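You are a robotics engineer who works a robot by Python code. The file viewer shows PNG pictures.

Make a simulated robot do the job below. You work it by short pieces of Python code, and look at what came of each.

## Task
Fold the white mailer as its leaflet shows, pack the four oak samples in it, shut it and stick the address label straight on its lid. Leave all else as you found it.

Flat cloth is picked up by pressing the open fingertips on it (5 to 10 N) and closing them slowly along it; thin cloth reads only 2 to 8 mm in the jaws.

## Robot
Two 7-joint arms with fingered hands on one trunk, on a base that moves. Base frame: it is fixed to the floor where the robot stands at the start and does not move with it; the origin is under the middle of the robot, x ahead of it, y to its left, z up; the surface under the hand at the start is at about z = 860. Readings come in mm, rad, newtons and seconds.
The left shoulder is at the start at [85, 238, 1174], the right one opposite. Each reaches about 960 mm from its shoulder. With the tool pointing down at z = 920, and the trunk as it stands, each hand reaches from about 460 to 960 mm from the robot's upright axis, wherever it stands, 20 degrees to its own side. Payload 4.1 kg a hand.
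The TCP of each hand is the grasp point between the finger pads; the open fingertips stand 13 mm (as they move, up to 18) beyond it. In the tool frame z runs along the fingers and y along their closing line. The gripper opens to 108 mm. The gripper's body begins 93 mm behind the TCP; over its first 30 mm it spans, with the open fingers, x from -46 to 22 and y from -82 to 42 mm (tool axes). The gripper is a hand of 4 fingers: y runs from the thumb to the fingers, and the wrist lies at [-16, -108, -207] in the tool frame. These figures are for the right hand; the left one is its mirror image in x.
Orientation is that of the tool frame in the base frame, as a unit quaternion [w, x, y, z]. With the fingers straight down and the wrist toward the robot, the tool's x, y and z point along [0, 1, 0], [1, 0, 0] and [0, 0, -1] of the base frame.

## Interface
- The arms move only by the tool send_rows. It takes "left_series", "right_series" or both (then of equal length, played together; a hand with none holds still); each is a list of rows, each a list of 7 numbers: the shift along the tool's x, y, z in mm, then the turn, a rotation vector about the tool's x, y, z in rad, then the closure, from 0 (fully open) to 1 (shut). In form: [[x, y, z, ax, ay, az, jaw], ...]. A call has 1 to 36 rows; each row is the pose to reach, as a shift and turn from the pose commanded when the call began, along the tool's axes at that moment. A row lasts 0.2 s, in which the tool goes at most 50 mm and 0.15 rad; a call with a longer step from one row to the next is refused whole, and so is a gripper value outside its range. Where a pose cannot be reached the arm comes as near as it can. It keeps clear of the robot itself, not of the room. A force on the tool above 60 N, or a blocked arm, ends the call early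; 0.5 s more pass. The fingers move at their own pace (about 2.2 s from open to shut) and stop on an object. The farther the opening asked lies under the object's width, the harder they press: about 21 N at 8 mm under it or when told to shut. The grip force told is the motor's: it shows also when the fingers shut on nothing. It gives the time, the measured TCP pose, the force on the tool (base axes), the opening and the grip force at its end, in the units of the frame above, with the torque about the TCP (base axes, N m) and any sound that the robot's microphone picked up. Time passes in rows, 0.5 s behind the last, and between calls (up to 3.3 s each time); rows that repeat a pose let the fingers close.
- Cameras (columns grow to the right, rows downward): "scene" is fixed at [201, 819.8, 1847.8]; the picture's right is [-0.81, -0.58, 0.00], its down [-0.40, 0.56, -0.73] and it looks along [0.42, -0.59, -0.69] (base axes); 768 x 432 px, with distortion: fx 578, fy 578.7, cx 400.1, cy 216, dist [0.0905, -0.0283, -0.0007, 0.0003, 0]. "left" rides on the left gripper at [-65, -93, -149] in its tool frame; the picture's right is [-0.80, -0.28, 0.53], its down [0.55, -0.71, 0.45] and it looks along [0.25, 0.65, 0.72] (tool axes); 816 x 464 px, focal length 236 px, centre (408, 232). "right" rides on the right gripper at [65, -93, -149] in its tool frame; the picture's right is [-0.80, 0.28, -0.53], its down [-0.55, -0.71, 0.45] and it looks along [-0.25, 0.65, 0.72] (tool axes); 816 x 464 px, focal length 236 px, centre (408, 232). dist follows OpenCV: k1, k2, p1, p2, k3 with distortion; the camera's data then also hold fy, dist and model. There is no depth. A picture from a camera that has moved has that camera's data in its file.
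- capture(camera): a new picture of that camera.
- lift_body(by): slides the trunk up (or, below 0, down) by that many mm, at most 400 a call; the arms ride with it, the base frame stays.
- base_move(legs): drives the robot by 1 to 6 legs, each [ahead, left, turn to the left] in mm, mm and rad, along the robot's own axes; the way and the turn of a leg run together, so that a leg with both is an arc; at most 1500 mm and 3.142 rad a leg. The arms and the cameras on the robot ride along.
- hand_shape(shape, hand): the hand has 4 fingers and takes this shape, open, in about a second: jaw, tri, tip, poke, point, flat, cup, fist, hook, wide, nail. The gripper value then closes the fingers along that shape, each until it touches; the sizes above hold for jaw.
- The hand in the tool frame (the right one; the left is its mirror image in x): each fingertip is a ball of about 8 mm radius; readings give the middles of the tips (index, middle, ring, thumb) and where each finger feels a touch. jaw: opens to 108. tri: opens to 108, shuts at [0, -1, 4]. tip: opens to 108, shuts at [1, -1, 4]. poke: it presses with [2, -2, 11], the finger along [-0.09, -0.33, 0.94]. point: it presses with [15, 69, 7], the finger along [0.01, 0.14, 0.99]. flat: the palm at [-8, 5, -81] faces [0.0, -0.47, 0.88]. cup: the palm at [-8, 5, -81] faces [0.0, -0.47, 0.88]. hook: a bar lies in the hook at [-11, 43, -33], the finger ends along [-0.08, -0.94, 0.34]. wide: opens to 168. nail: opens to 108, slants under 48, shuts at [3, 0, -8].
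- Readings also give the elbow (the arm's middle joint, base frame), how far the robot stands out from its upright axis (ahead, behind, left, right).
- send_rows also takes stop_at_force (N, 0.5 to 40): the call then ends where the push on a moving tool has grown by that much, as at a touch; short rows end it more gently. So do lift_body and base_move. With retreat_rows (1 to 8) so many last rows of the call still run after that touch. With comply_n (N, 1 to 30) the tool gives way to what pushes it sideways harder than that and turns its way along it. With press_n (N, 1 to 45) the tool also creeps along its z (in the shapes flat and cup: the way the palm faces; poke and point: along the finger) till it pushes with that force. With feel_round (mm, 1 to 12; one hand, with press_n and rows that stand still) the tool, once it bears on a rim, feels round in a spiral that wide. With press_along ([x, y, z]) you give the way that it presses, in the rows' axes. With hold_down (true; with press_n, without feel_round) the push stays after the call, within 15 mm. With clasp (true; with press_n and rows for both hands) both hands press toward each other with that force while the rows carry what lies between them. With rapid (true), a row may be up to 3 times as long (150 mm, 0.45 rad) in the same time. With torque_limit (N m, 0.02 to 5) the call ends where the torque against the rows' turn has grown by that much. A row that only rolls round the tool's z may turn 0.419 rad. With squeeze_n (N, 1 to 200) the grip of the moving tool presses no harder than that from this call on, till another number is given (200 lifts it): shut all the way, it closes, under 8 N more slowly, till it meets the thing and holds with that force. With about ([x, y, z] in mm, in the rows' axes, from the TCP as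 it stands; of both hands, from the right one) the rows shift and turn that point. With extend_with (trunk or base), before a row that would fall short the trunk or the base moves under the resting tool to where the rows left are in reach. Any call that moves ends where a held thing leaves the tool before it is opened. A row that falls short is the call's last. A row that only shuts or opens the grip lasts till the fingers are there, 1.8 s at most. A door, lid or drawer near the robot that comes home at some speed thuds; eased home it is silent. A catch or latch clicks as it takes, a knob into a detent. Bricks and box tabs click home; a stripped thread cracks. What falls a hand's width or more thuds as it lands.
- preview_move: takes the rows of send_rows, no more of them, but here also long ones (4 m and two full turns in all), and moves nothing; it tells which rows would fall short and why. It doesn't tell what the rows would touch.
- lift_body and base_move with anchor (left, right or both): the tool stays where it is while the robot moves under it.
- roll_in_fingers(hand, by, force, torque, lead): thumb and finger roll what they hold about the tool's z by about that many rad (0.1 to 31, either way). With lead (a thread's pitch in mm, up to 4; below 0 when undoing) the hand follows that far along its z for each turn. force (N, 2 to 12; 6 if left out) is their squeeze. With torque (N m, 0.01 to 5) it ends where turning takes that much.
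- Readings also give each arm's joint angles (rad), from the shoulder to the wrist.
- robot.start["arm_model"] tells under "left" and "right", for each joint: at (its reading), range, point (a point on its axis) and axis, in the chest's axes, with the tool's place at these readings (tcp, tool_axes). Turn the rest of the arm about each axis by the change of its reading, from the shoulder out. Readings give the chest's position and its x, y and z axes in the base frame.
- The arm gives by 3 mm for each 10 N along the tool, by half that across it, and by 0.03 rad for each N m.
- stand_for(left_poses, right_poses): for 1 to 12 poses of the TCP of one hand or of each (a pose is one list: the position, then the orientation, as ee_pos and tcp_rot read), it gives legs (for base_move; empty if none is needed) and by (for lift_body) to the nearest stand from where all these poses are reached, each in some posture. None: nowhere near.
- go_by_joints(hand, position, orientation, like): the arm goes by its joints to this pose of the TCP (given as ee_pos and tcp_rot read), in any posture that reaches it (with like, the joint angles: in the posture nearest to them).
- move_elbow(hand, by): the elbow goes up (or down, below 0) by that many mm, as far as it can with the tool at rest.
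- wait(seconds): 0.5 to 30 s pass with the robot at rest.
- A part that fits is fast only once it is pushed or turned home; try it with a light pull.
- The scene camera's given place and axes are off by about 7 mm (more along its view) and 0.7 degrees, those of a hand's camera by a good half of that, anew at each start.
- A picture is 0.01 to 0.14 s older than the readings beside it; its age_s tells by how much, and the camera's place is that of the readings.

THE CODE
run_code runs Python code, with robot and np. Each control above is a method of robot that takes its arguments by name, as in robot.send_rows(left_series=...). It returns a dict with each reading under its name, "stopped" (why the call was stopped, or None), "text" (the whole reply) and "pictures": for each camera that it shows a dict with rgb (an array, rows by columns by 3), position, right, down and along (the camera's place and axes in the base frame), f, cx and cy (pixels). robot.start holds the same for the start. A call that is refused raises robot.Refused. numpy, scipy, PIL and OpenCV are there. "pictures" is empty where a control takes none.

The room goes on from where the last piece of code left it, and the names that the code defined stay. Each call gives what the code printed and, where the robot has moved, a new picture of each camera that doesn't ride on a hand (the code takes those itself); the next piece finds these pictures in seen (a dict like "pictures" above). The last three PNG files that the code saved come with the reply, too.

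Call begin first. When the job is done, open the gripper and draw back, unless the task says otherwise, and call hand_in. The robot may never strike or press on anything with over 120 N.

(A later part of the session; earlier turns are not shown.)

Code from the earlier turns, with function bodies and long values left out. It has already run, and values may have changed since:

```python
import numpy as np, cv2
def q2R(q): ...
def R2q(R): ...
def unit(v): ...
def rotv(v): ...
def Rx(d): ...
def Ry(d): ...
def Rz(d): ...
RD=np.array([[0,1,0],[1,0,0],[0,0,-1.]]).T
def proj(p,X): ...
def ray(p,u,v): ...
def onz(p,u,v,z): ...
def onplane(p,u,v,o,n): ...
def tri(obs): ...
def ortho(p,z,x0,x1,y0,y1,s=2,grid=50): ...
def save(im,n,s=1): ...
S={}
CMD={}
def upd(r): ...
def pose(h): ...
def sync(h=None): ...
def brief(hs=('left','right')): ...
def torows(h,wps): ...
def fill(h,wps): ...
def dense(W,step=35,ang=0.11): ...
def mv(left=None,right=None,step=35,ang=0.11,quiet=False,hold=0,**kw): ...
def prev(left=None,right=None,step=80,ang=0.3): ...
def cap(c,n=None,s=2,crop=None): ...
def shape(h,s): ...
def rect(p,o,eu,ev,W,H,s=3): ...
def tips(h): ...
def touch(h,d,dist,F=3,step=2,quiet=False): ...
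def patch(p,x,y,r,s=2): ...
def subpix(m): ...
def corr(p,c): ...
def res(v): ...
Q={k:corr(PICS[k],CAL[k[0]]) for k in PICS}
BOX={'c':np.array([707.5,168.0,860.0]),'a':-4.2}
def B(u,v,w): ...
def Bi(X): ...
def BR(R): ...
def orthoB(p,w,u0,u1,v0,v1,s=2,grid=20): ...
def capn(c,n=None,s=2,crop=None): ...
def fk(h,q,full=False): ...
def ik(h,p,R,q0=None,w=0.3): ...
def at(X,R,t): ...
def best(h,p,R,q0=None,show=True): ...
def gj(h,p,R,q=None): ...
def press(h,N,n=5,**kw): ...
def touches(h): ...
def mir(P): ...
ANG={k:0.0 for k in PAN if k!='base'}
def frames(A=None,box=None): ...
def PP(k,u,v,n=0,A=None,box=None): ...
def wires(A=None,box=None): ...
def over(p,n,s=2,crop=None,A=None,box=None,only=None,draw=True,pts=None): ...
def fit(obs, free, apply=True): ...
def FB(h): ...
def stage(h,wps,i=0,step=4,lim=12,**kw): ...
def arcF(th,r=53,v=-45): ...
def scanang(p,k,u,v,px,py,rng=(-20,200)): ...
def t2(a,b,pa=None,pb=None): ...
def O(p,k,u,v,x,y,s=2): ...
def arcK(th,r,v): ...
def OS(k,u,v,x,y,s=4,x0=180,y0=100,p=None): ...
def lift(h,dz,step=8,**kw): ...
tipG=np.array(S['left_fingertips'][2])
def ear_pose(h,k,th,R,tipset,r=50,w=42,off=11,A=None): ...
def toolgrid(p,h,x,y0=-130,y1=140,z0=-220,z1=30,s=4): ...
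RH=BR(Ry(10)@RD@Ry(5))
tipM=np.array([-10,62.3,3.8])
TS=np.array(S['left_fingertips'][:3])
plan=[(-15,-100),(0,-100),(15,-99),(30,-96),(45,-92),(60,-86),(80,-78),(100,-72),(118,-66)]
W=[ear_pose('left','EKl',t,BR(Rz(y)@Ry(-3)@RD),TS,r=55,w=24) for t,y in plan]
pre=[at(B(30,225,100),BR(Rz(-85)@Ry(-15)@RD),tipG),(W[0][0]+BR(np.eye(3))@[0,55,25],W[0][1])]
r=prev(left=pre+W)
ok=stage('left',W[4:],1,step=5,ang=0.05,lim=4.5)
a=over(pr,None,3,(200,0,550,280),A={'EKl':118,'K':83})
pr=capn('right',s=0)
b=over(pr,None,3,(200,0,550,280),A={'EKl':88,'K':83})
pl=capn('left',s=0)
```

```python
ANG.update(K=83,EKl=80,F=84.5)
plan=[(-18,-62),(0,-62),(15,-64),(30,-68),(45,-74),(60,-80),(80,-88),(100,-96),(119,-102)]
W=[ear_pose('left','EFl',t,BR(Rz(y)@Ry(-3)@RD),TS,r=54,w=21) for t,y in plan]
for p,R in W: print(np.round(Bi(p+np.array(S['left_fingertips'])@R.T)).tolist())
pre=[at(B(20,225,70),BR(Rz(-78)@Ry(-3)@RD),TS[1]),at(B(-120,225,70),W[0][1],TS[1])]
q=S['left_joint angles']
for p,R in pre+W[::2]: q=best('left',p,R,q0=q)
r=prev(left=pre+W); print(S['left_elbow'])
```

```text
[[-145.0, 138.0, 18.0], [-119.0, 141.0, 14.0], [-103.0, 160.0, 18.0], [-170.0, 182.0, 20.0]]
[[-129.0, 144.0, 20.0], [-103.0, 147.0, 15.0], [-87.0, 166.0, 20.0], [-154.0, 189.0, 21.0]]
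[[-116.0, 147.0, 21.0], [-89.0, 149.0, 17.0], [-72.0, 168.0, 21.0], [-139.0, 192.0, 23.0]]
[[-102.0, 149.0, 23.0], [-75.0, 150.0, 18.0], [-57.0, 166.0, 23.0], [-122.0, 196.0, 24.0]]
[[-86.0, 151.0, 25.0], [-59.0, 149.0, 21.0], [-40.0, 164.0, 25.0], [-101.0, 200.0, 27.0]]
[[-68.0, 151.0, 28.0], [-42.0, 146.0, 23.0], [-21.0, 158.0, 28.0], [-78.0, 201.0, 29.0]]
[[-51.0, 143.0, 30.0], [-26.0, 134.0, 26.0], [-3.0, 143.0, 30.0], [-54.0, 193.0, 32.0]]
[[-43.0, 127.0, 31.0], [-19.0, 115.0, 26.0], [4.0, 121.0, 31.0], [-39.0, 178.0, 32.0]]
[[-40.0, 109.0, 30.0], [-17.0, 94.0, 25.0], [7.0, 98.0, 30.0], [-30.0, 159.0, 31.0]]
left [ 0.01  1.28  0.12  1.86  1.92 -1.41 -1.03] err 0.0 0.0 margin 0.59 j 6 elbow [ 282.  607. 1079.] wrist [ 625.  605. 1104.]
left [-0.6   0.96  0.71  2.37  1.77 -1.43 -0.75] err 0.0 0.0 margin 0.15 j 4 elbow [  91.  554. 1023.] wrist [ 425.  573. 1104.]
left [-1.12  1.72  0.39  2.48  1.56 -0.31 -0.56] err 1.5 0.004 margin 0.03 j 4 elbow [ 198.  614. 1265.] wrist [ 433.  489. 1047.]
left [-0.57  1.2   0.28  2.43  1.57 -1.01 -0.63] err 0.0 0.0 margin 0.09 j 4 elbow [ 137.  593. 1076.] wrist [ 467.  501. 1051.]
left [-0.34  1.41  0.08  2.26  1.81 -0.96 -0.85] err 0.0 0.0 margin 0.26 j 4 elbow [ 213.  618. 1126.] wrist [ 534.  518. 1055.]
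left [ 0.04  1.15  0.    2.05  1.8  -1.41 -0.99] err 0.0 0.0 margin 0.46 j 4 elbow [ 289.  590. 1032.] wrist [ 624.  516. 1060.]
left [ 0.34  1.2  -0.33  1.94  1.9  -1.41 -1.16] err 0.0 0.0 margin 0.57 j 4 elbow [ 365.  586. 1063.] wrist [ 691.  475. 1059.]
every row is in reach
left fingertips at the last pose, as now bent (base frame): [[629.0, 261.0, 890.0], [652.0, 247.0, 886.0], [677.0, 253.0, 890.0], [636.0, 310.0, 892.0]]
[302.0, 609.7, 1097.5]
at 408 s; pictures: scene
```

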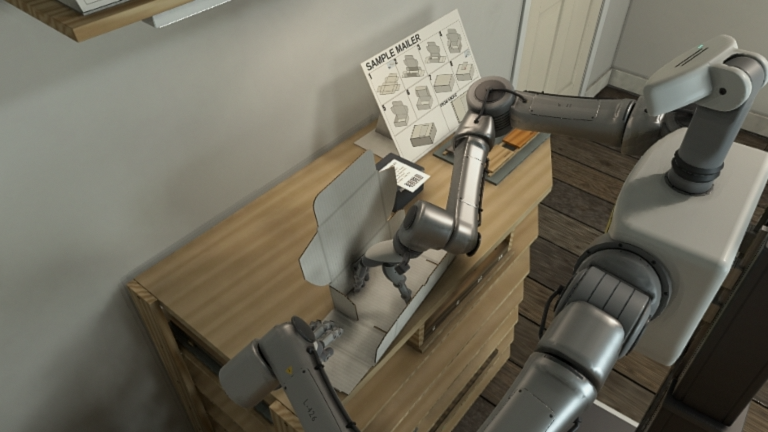

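```python
plan=[(-15,-78),(0,-78),(15,-78),(30,-79),(45,-81),(60,-84),(80,-90),(100,-96),(120,-102)]
W=[ear_pose('left','EFl',t,BR(Rz(y)@Ry(-3)@RD),TS,r=52,w=21) for t,y in plan]
pre=[at(B(20,205,50),BR(Rz(-82)@Ry(-3)@RD),TS[1]),(W[0][0]+BR(np.eye(3))@[0,55,25],W[0][1])]
print(np.round(Bi(pre[1][0]+np.array(S['left_fingertips'])@pre[1][1].T)).tolist())
q=S['left_joint angles']
for p,R in pre+W[:1]: q=best('left',p,R,q0=q)
r=prev(left=pre+W)
if 'every row' in r['text']:
    mv(left=pre,step=20,quiet=True,hold=1); print(S['left_elbow']); mv(left=W[:1],step=10,quiet=True,hold=1); print(S['left_elbow'])
    ok=stage('left',W[1:4],2,step=4,ang=0.05,lim=3.5)
pr=capn('right',s=0); over(pr,'a',A={'EFl':30})
```

```text
[[-147.0, 205.0, 44.0], [-120.0, 201.0, 39.0], [-100.0, 214.0, 44.0], [-158.0, 254.0, 45.0]]
left [ 0.08  1.25  0.02  1.85  1.9  -1.41 -1.08] err 0.0 0.0 margin 0.59 j 6 elbow [ 299.  603. 1070.] wrist [ 642.  589. 1084.]
left [-0.56  1.23  0.45  2.23  1.9  -1.26 -1.04] err 0.0 0.0 margin 0.28 j 4 elbow [ 144.  599. 1092.] wrist [ 486.  571. 1073.]
left [-0.57  1.42  0.22  2.34  1.85 -0.92 -0.97] err 0.0 0.0 margin 0.18 j 4 elbow [ 175.  616. 1147.] wrist [ 489.  516. 1048.]
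every row is in reach
left fingertips at the last pose, as now bent (base frame): [[628.0, 260.0, 890.0], [651.0, 246.0, 886.0], [675.0, 252.0, 890.0], [634.0, 310.0, 891.0]]
[150.2, 607.8, 1138.9]
[171.1, 610.2, 1129.9]
tip [-87.2 164.5  20.3] F [ 0.  -1.  -0.1] M [-0.03, -0.03, 0.03] None 
tip [-75.7 167.2  16.2] F [-0.2  0.3  0. ] M [0.01, 0.0, -0.02] [None, None, [-69.9, 160.7, 18.7], None] 
tip [-59.2 165.1  20.4] F [-1.1  0.7  0.5] M [-0.02, -0.05, -0.05] [None, None, [-53.9, 157.9, 19.2], None]
at 417 s; pictures: scene, a.png
```

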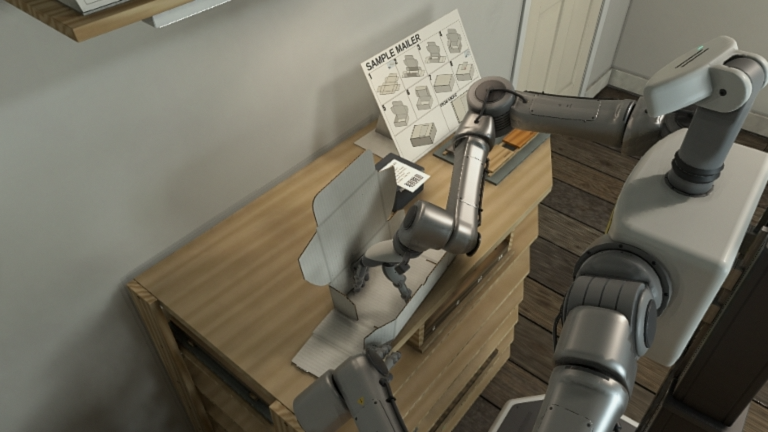

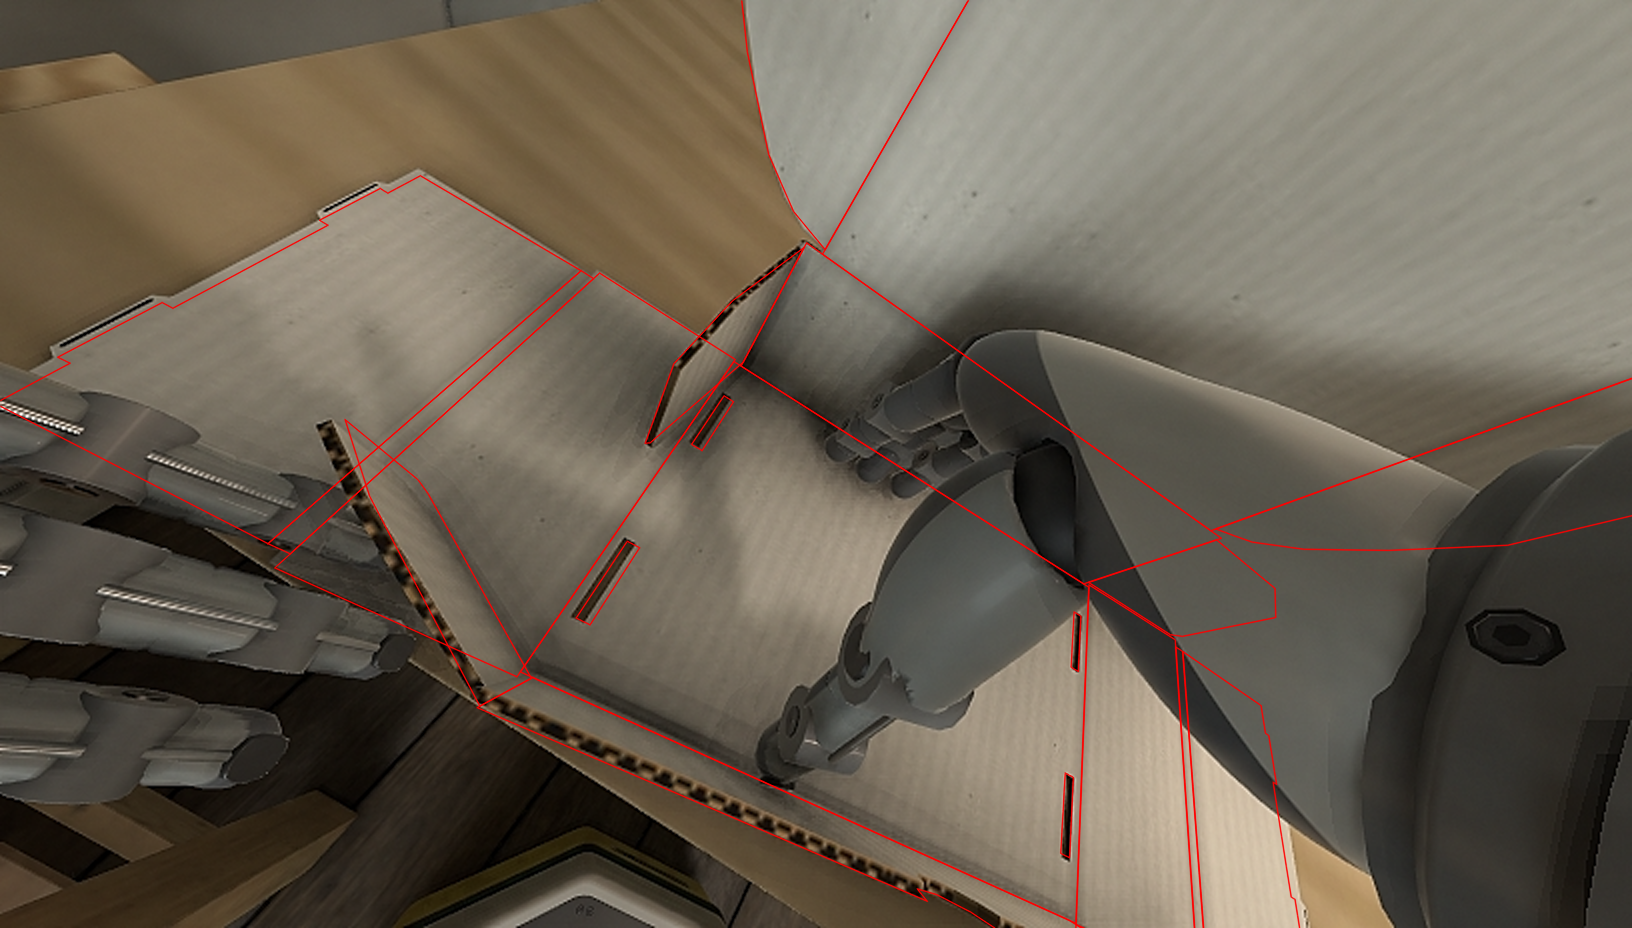

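```python
W2=[ear_pose('left','EFl',t,BR(Rz(y)@Ry(-3)@RD),TS,r=r_,w=21) for t,y,r_ in [(45,-81,52),(60,-84,50),(80,-90,46),(100,-95,42),(121,-99,40)]]
ok=stage('left',W2,1,step=5,ang=0.05,lim=4)
pr=capn('right',s=0); over(pr,'a',3,(150,100,500,420),A={'EFl':121})
if ok:
    upd(robot.wait(seconds=1))
    mv(left=W2[2:4][::-1]+[(W2[2][0]+BR(np.eye(3))@[0,50,15],W2[2][1])],step=5,ang=0.05,hold=3)
pr=capn('right',s=0); over(pr,'b',3,(150,100,500,420),A={'EFl':82})
```

```text
tip [-65.  146.4  20.1] F [-0.3  0.9 -0.7] M [0.03, 0.0, -0.01] [None, None, [-37.1, 150.9, 23.9], None] 
tip [-49.3 142.2  23.5] F [-0.2  0.7 -0.8] M [0.03, -0.01, -0.05] [None, None, [-21.9, 145.3, 27.9], None] 
tip [-37.  132.5  24.2] F [-0.3  1.7 -0.5] M [0.03, -0.02, -0.05] [None, [-31.5, 124.2, 22.1], None, None] 
tip [-33.2 116.2  26.7] F [0.5 0.9 0. ] M [-0.04, 0.01, 0.02] [None, [-37.3, 107.6, 26.8], None, None] 
tip [-27.1  95.5  23.7] F [0.  0.4 0.4] M [-0.04, -0.03, 0.05] [None, [-32.3, 87.9, 22.4], None, None] 
left p [610.5 445.5 873. ] F [0.5, -0.5, 0.8] M [-0.05, -0.02, 0.01] w 103.7 g 0.1 cmd-err [ 1.  -0.5 -0.2] 0.006
  | right_touch: [-, [-13.2, 64.5, 12.2], -, -] / left joints allow a turn about the tool's z of: [2.443, -3.316]
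at 431 s; pictures: scene, a.png, b.png
```

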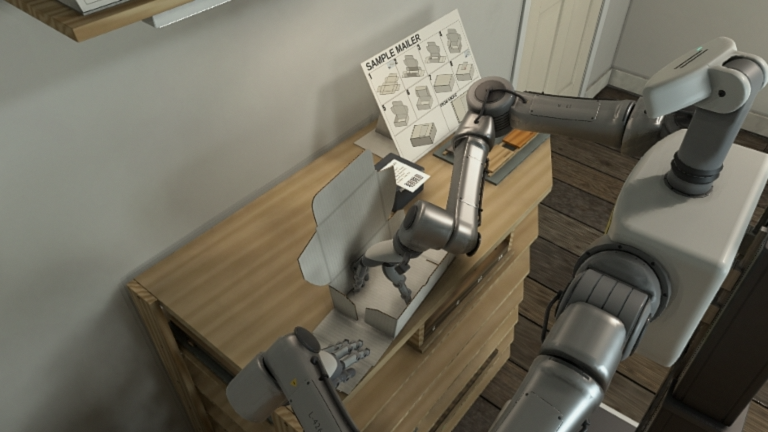

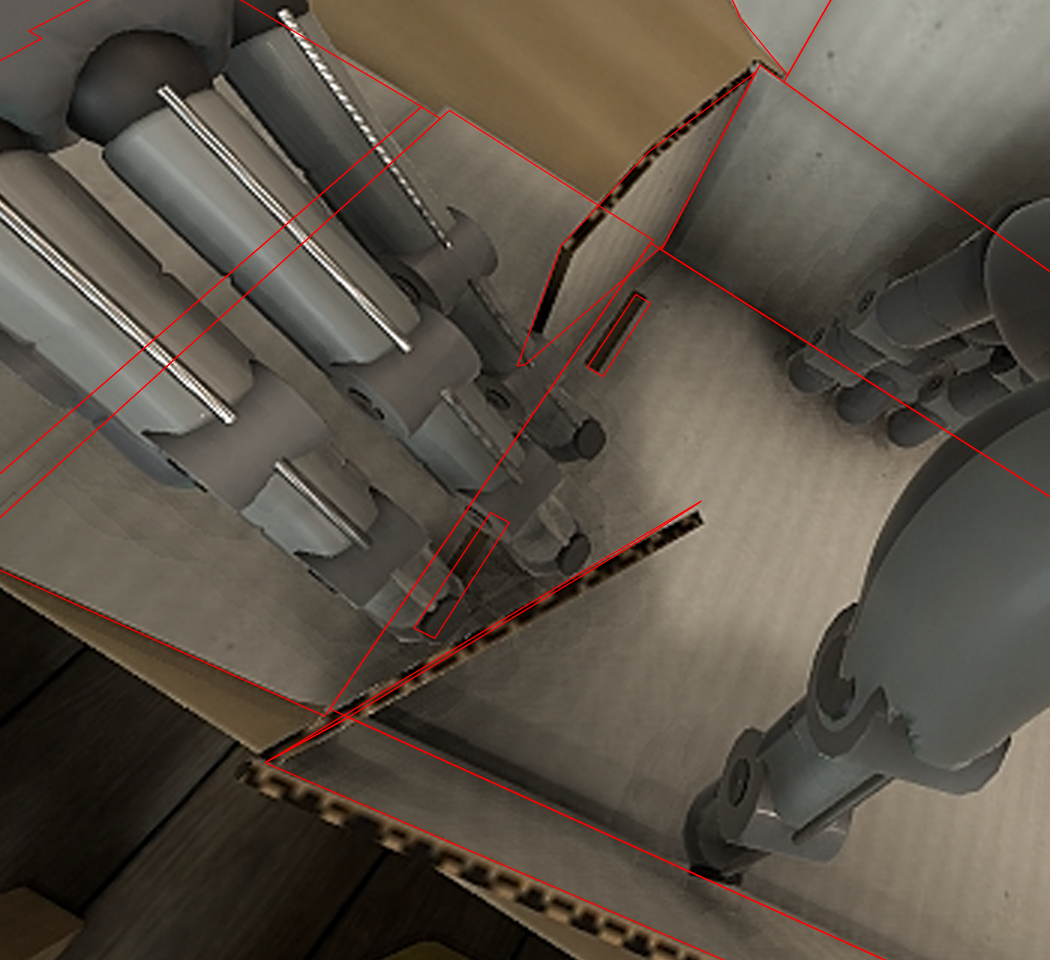

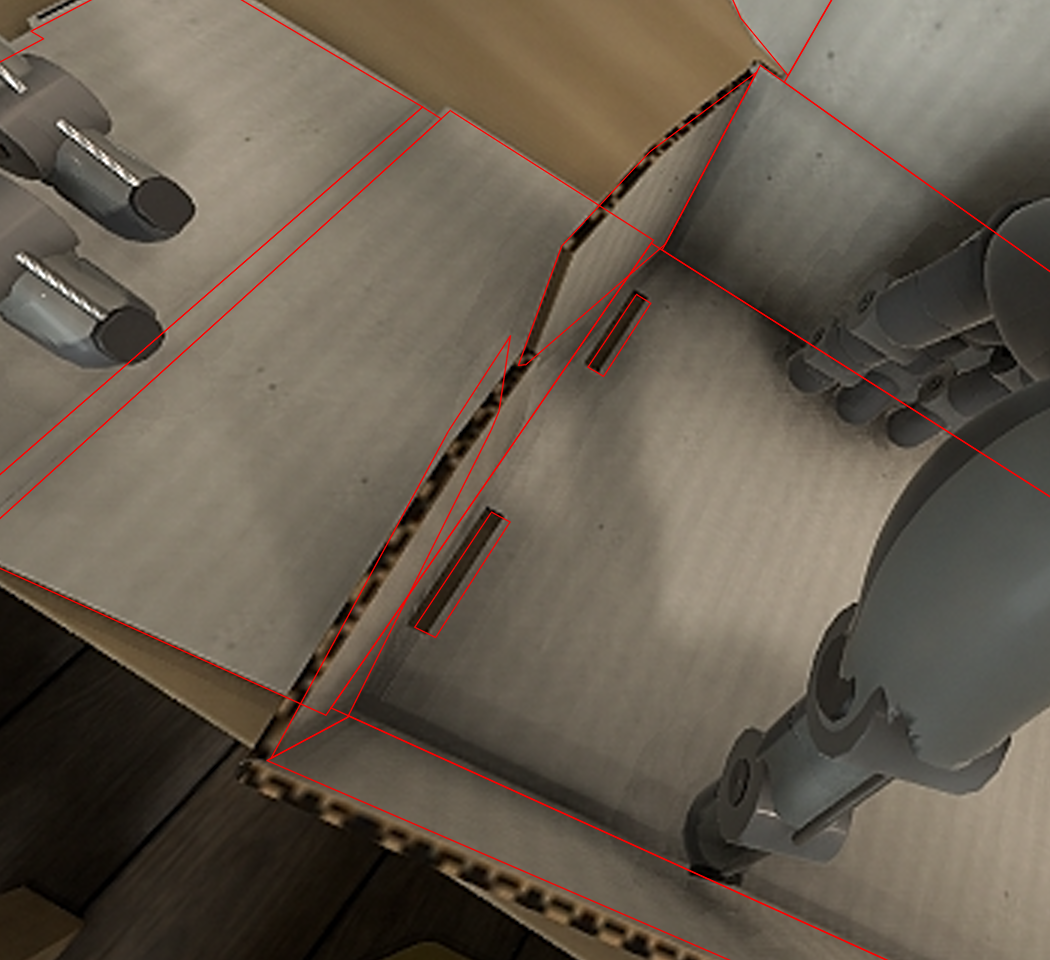

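```python
ANG.update(EFl=85)
lift('right',10); mv(right=[(pose('right')[0]+BR(np.eye(3))@[-4,0,25],),(pose('right')[0]+BR(np.eye(3))@[-15,0,110],)],step=12,quiet=True)
mv(left=[(pose('left')[0]+[0,0,110],)],step=25,quiet=True)
r=upd(robot.base_move(legs=[[-90,0,0]])); r=upd(robot.lift_body(by=80)); sync(); print(S['robot x, y, heading'],S['chest position']); brief()
shape('left','jaw')
mv(right=[([600,-60,1060],RD),([690,-170,1040],RD)],hold=2); pa=capn('right','ra2',3,(260,80,520,300))
mv(right=[([690,-150,1040],Rz(50)@RD)],hold=2); pb=capn('right','rb2',2)
```

```text
[90.1, -0.3, -0.001] [92.3, 2.3, 1265.3]
left p [ 521.8  444.6 1060.5] F [-0.9, -0.7, -0.4] M [-0.05, -0.02, 0.02] w 103.7 g 0.1 cmd-err [0. 0. 0.] 0.0
right p [ 566.6  194.8 1077.4] F [0.5, -0.3, -0.2] M [-0.01, -0.01, 0.02] w 103.6 g 0.0 cmd-err [0. 0. 0.] 0.0
left jaw [[-9.1, 63.0, 3.2], [9.9, 68.3, 3.4], [28.3, 68.6, -2.2], [6.7, -53.9, 4.1]] None
right p [ 690.3 -169.3 1042.6] F [0.3, -0.1, 0.1] M [-0.02, -0.01, 0.01] w 103.6 g 0.1 cmd-err [-0.3 -0.7 -2.6] 0.002
  | right joints allow a turn about the tool's z of: [1.571, -1.047]
right p [ 690.2 -150.9 1039. ] F [-0.4, 0.2, 0.6] M [0.01, 0.03, 0.01] w 103.6 g 0.0 cmd-err [-0.2  0.9  1. ] 0.004
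  | right joints allow a turn about the tool's z of: [2.269, -0.175]
at 447 s; pictures: scene, ra2.png, rb2.png
```

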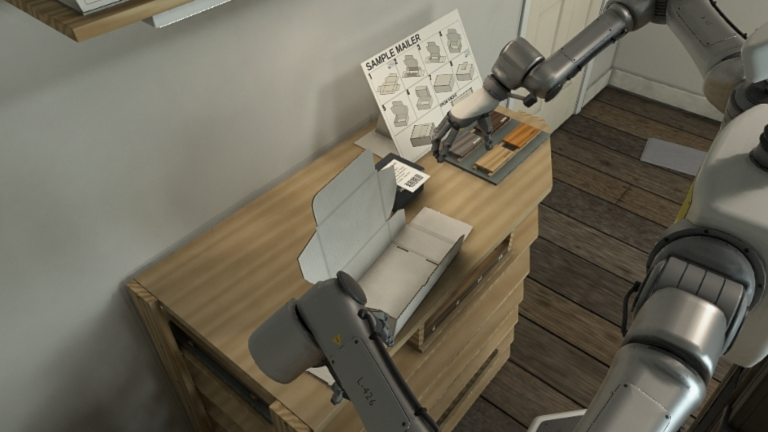

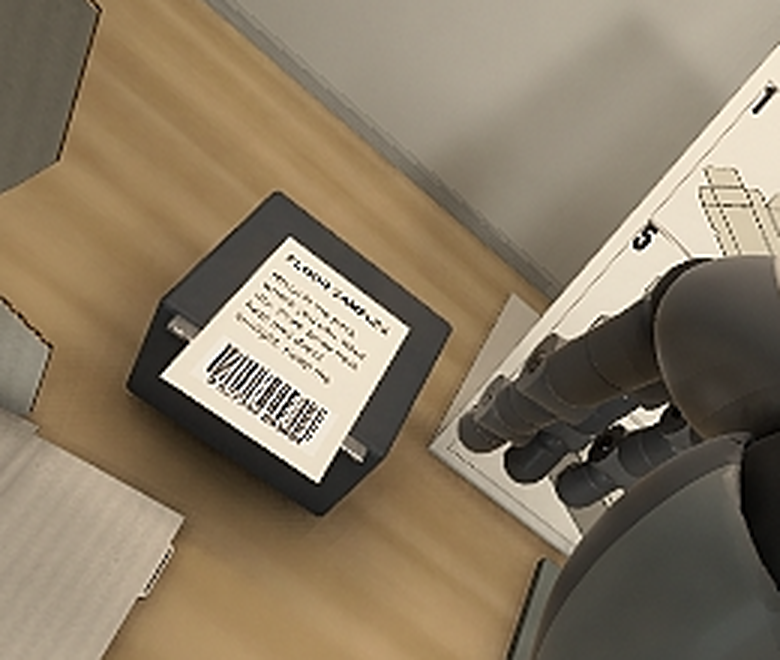

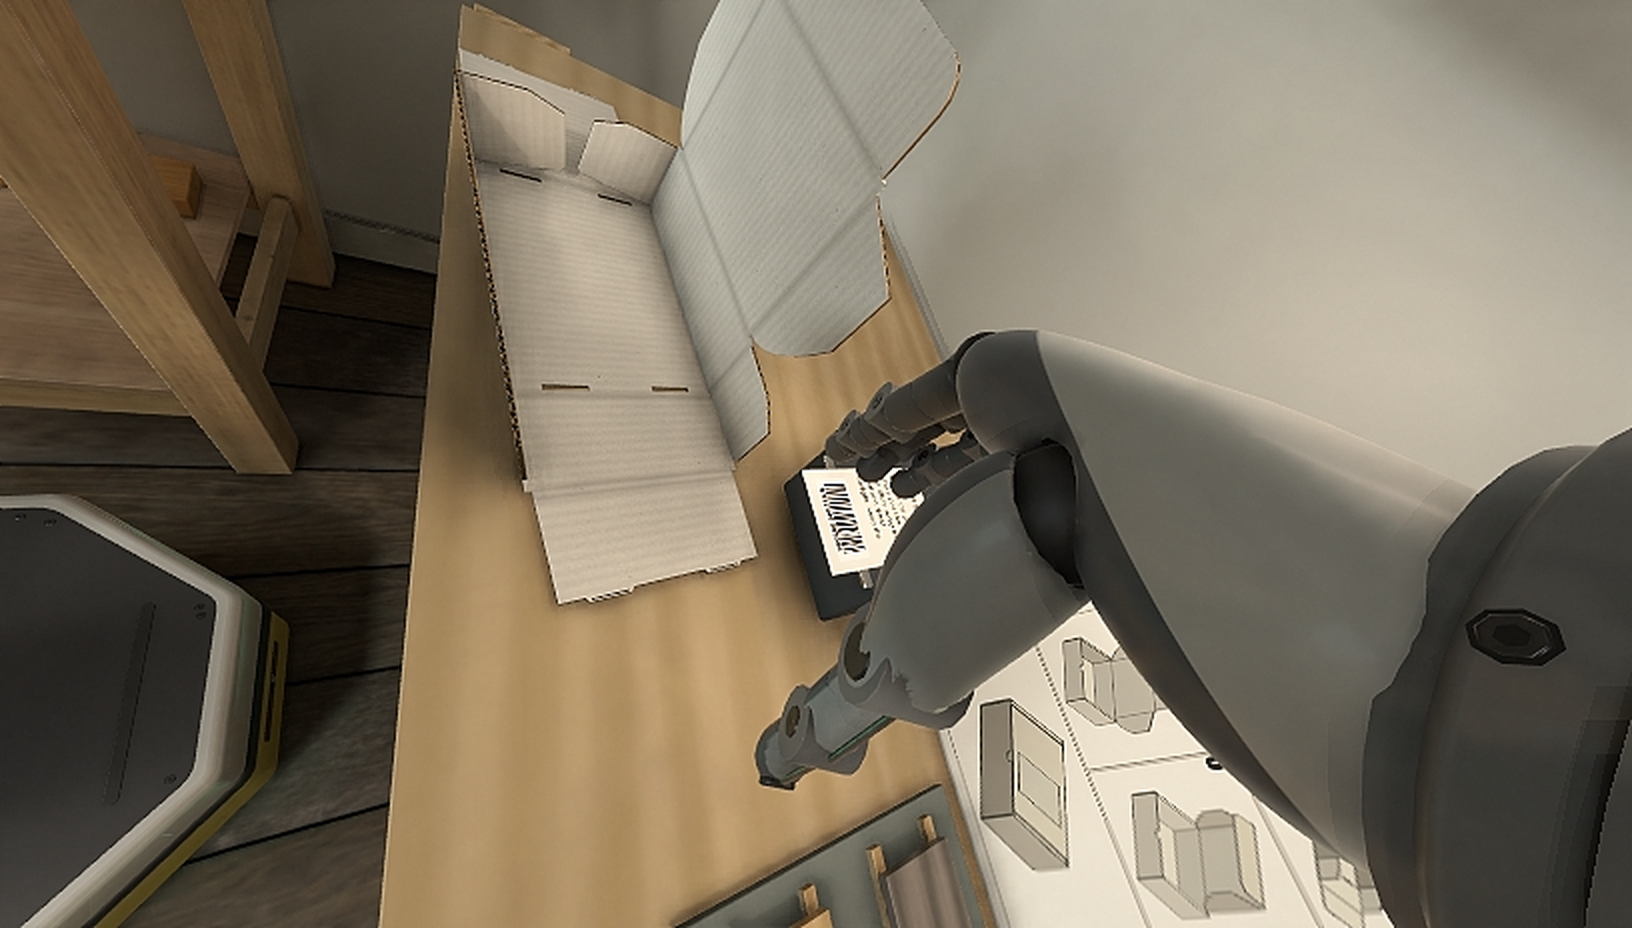

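```python
def C(x,y,s=3,x0=260,y0=80): return ((x+0.5)/s-0.5+x0,(y+0.5)/s-0.5+y0)
def H(x,y): return ((x+0.5)/2-0.5,(y+0.5)/2-0.5)
LAB=[tri([(pa,*C(161,377)),(pb,*H(803,470)),(Q['l0'],*H(1265,109)),(Q['r2'],*H(641,384))]),
tri([(pa,*C(319,483)),(pb,*H(833,575)),(Q['l0'],*H(1379,29)),(Q['r2'],*H(748,456))]),
tri([(pa,*C(410,328)),(Q['l0'],*H(1243,12)),(Q['r2'],*H(809,357))]),
tri([(pa,*C(290,237)),(Q['l0'],*H(1154,79)),(Q['r2'],*H(726,293))])]
for X,e in LAB: print(np.round(X,1),e)
print('printer',onz(pa,*C(127,392),860),onz(pa,*C(320,516),860))
fit([O(pb,'Ir',-68,-262,558,603),O(pb,'Ir',68,-262,757,557),O(pb,'base',-54,-108.5,541,385),O(pb,'base',-24,-108.5,589,387),O(pb,'base',24,-108.5,652,389),O(pb,'base',54,-108.5,688,389),O(pb,'base',-54,108.5,500,171),O(pb,'base',54,108.5,631,203),O(pb,'EKr',127,-182,769,432),O(pb,'Wr',262,-167.5,889,297),O(pb,'L',289,-105,881,186),O(pb,'EFl',-127,182,563,115),O(pb,'EKl',127,182,594,122)],['x','y','a','K','L','EFl','EKl'])
over(pb,'a')
```

```text
[772.7 -64.6 934.7] [0.2, 2.9, 1.5, 1.4]
[ 771.1 -140.1  934.7] [0.3, 1.8, 1.3, 0.8]
[ 882.8 -143.1  936.2] [0.8, 1.8, 1.0]
[884.5 -67.2 936.2] [1.1, 1.4, 1.0]
printer [806.19166581 -45.61315124 860.        ] [ 804.73431783 -160.67146472  860.        ]
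{'x': 679.7, 'y': 155.1, 'a': 3.3, 'K': 82.4, 'L': -0.1, 'EFl': 83.3, 'EKl': 84.2} res [ 0.5  0.3 -1.  -0.4  0.7  0.8 -0.5  0.2 -0.2 -0.3 -0.8  0.  -0.2  0.4
 -0.7  1.1 -0.4 -0.1  0.4 -0.2  0.4 -1.   1.2 -0.5  0.2 -0. ]
at 447 s; pictures: a.png
```

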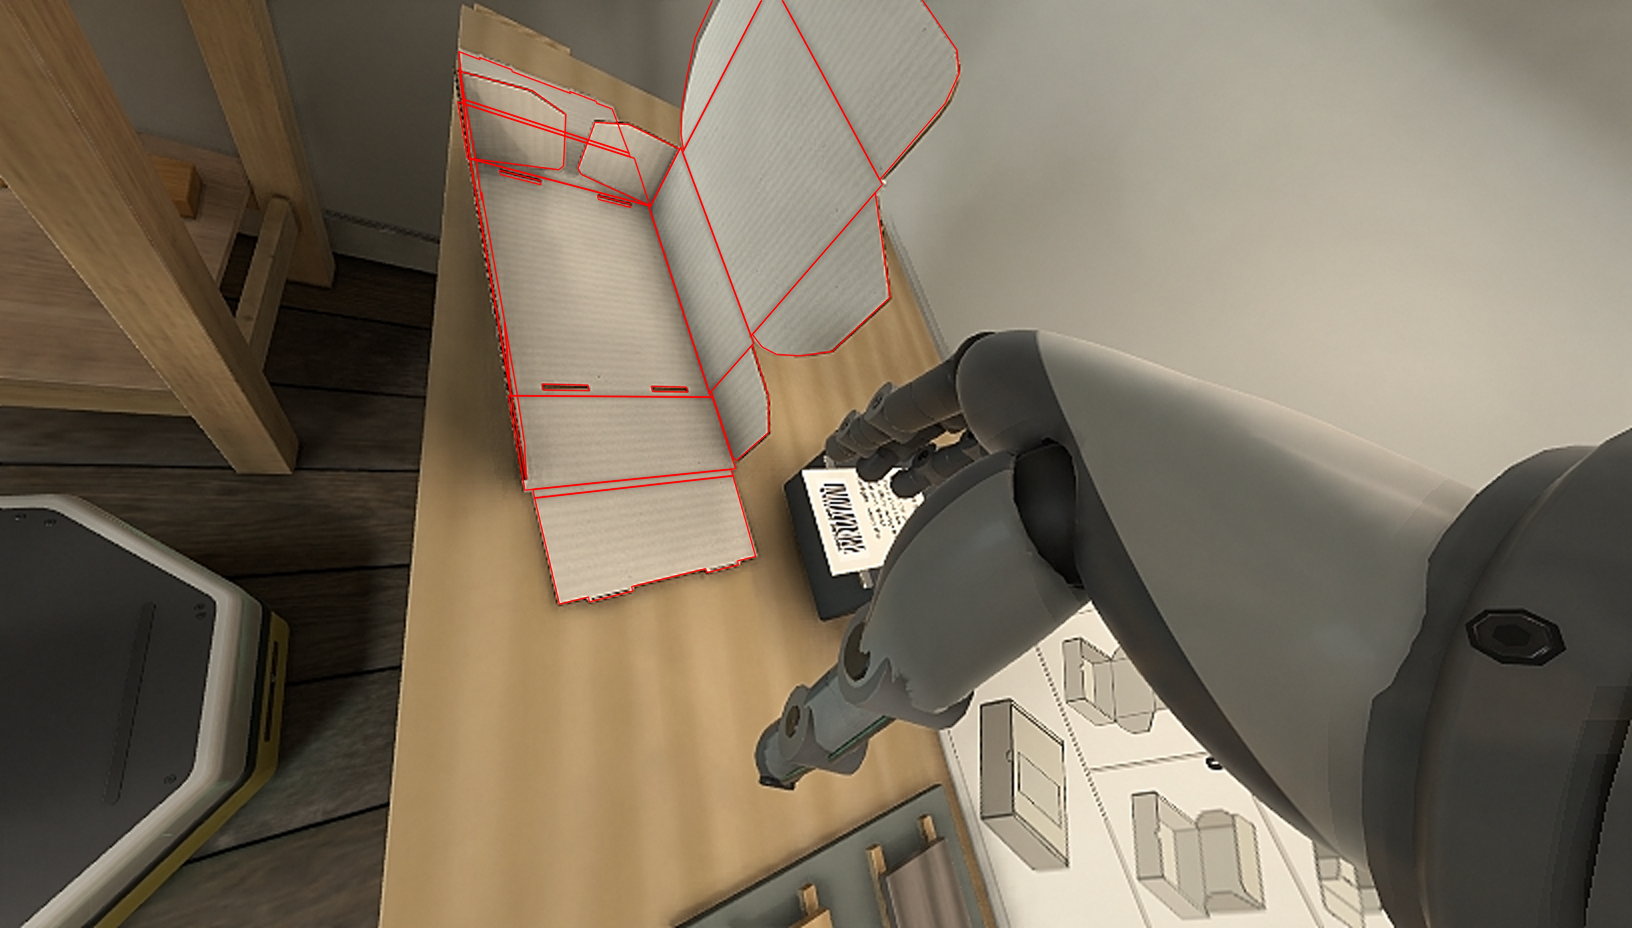

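```python
mv(right=[([600,-170,1080],Rz(20)@RD)],quiet=True)
RP=Rz(-5.5)@Ry(-5)@RD
def newbox(c,a): 
    return {'c':np.array([c[0],c[1],860.]),'a':a}
def carry(p,R,b0,b1,t=1.0):
    a=(b1['a']-b0['a'])*t; c=b0['c']+(b1['c']-b0['c'])*t
    return (c+Rz(a)@(np.array(p)-b0['c']),Rz(a)@R)
b0=dict(BOX); b1=newbox((685,180),-23)
P=(B(-75,25,38),BR(RP))
W=[carry(*P,b0,b1,t) for t in (0.25,0.5,0.75,1)]
r=prev(left=[(B(-75,25,125),BR(RP)),P]+W)
if 'every row' in r['text']:
    mv(left=[(B(-75,25,125),BR(RP),0.6)],hold=3,step=25)
    mv(left=[P],step=12,hold=1)
    mv(left=[(None,None,1.0)],hold=5); print(touches('left'))
    mv(left=[(p+[0,0,1],R) for p,R in W],step=5,ang=0.04,hold=3)
pr=capn('right',s=0); over(pr,'a',box=b1)
```

```text
every row is in reach
left fingertips at the last pose, as now bent (base frame): [[675.0, 197.0, 900.0], [685.0, 212.0, 900.0], [694.0, 228.0, 904.0], [576.0, 268.0, 891.0]]
!! far from cmd left [ 28.  -97.7 -26. ]
STOP None chunk end 17 of 17
left p [ 575.4  273.5 1011. ] F [0.1, -0.2, 0.3] M [0.0, 0.02, -0.01] w 64.2 g 6.2 cmd-err [0. 0. 0.] 0.0
  | left hand out of reach, approached as far as the arm can: row 10 (row 10: joint 4 at its end (1 is at the shoulder); short by 21.0 mm and 0.105 rad) / left joints allow a turn about the tool's z of: [4.014, 0.0]
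left p [604.5 175.6 900.2] F [-0.4, -0.5, 0.3] M [-0.03, 0.04, -0.01] w 42.8 g 0.1 cmd-err [-1.1  0.2 -2.2] 0.003
  | left joints allow a turn about the tool's z of: [5.411, -0.524]
left p [604.7 175.8 900.3] F [1.0, 0.3, 0.2] M [-0.06, -0.1, 0.03] w 0.1 g 20.8 cmd-err [-0.2 -0.2 -0.1] 0.003
  | left_touch: [[-8.9, -0.4, 4.6], [9.4, -2.2, 2.6], [26.4, -5.1, 0.7], [0.3, -3.1, 2.4]] / left joints allow a turn about the tool's z of: [5.411, -0.524]
[[-74.5, 16.0, 35.7], [-74.8, 34.4, 37.5], [-76.2, 51.6, 39.1], [-76.5, 25.5, 37.6]]
left p [624.5 233.7 899.8] F [-0.7, -1.2, 3.1] M [0.0, -0.01, 0.06] w 0.1 g 21.0 cmd-err [ 1.2 -1.4 -0.8] 0.002
  | left_touch: [[-8.5, -0.2, 3.1], [9.2, -2.5, 2.4], [27.3, -5.9, 0.1], [-0.9, -4.5, 3.4]] / left joints allow a turn about the tool's z of: [4.712, -1.222]
at 463 s; pictures: scene, a.png
```

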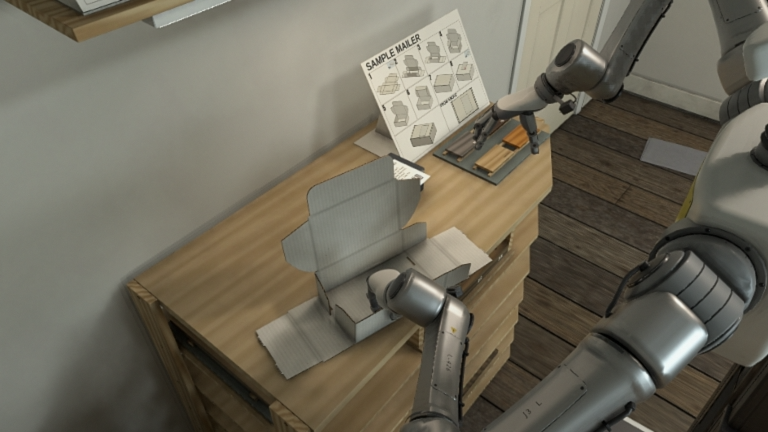

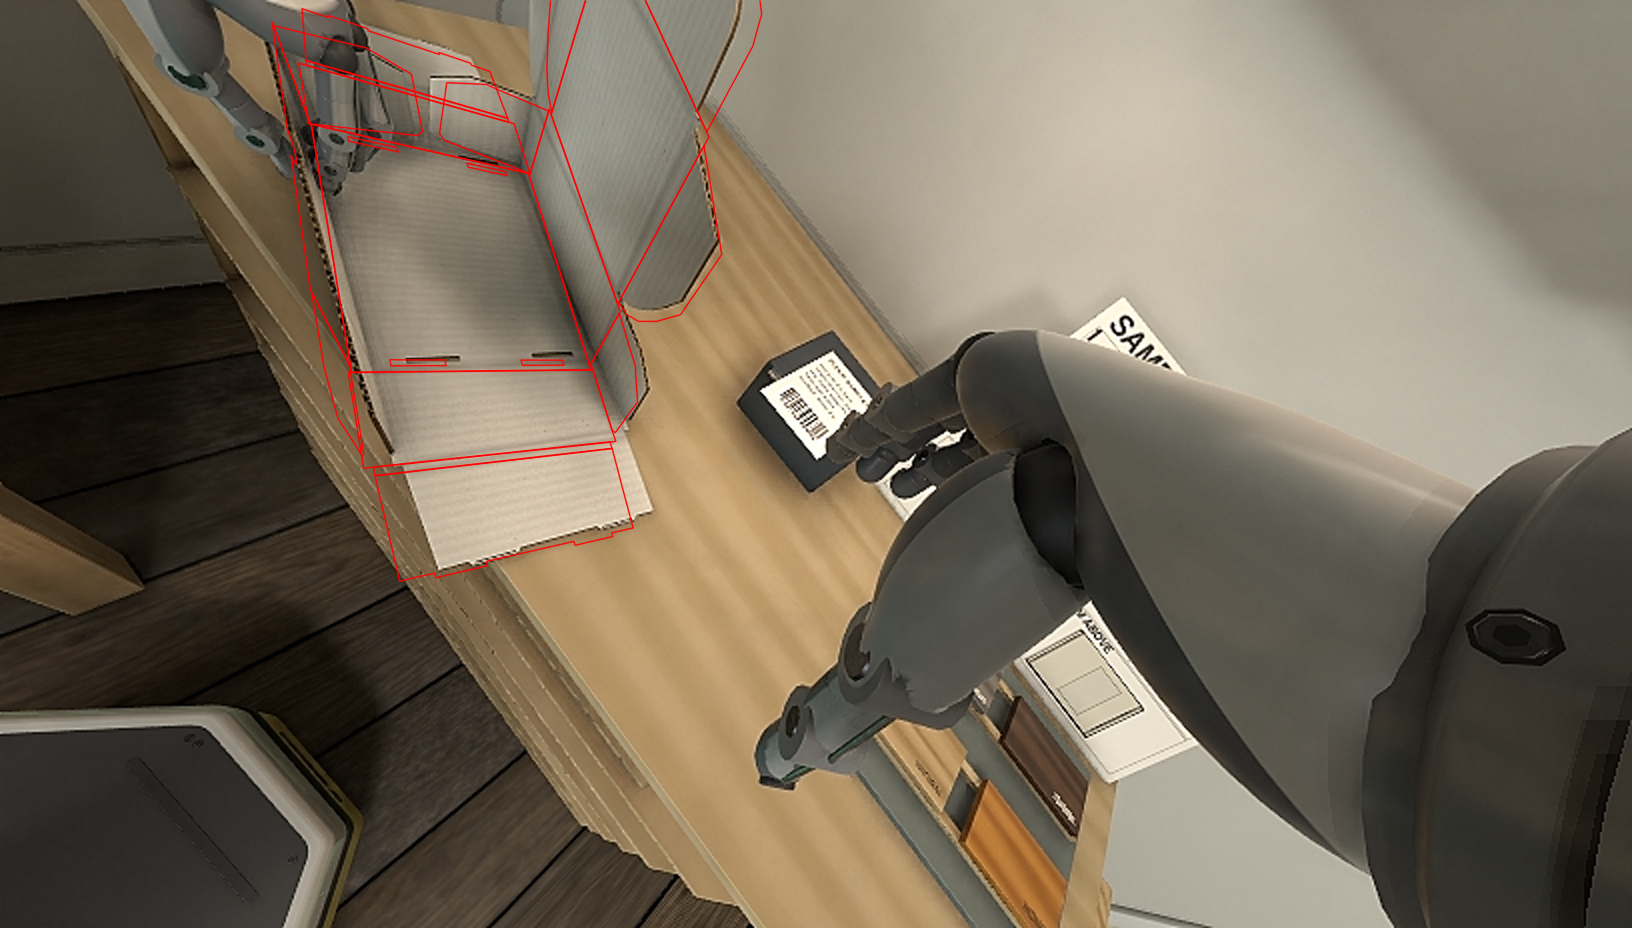

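```python
src=open('lib2.py').read()
src=src.replace("bad=True; sync(h)","sync(h); print(S['text'][-400:]); raise RuntimeError('short')")
open('lib2.py','w').write(src); exec(src)
p,R=CMD['left']
mv(left=[(p+[-3,0,1],Rz(-3.5)@R)],step=3,ang=0.02,hold=2)
mv(left=[(None,None,0.6)],hold=4,quiet=True)
lift('left',85,step=15)
BOX.update(newbox((688,181),-22.5))
pr=capn('right',s=0); over(pr,'a'); pl=capn('left',s=0); over(pl,'b')
```

```text
left p [620.9 233.5 899.1] F [0.1, 0.5, 0.2] M [0.02, -0.05, 0.06] w 0.1 g 21.2 cmd-err [ 1.8 -1.2  0.9] 0.003
  | left_touch: [[-10.4, -0.8, 3.5], [9.0, -3.0, 1.9], [26.3, -5.4, -0.1], [-0.3, -5.0, 3.2]] / left joints allow a turn about the tool's z of: [4.538, -1.396]
at 469 s; pictures: scene, a.png, b.png
```

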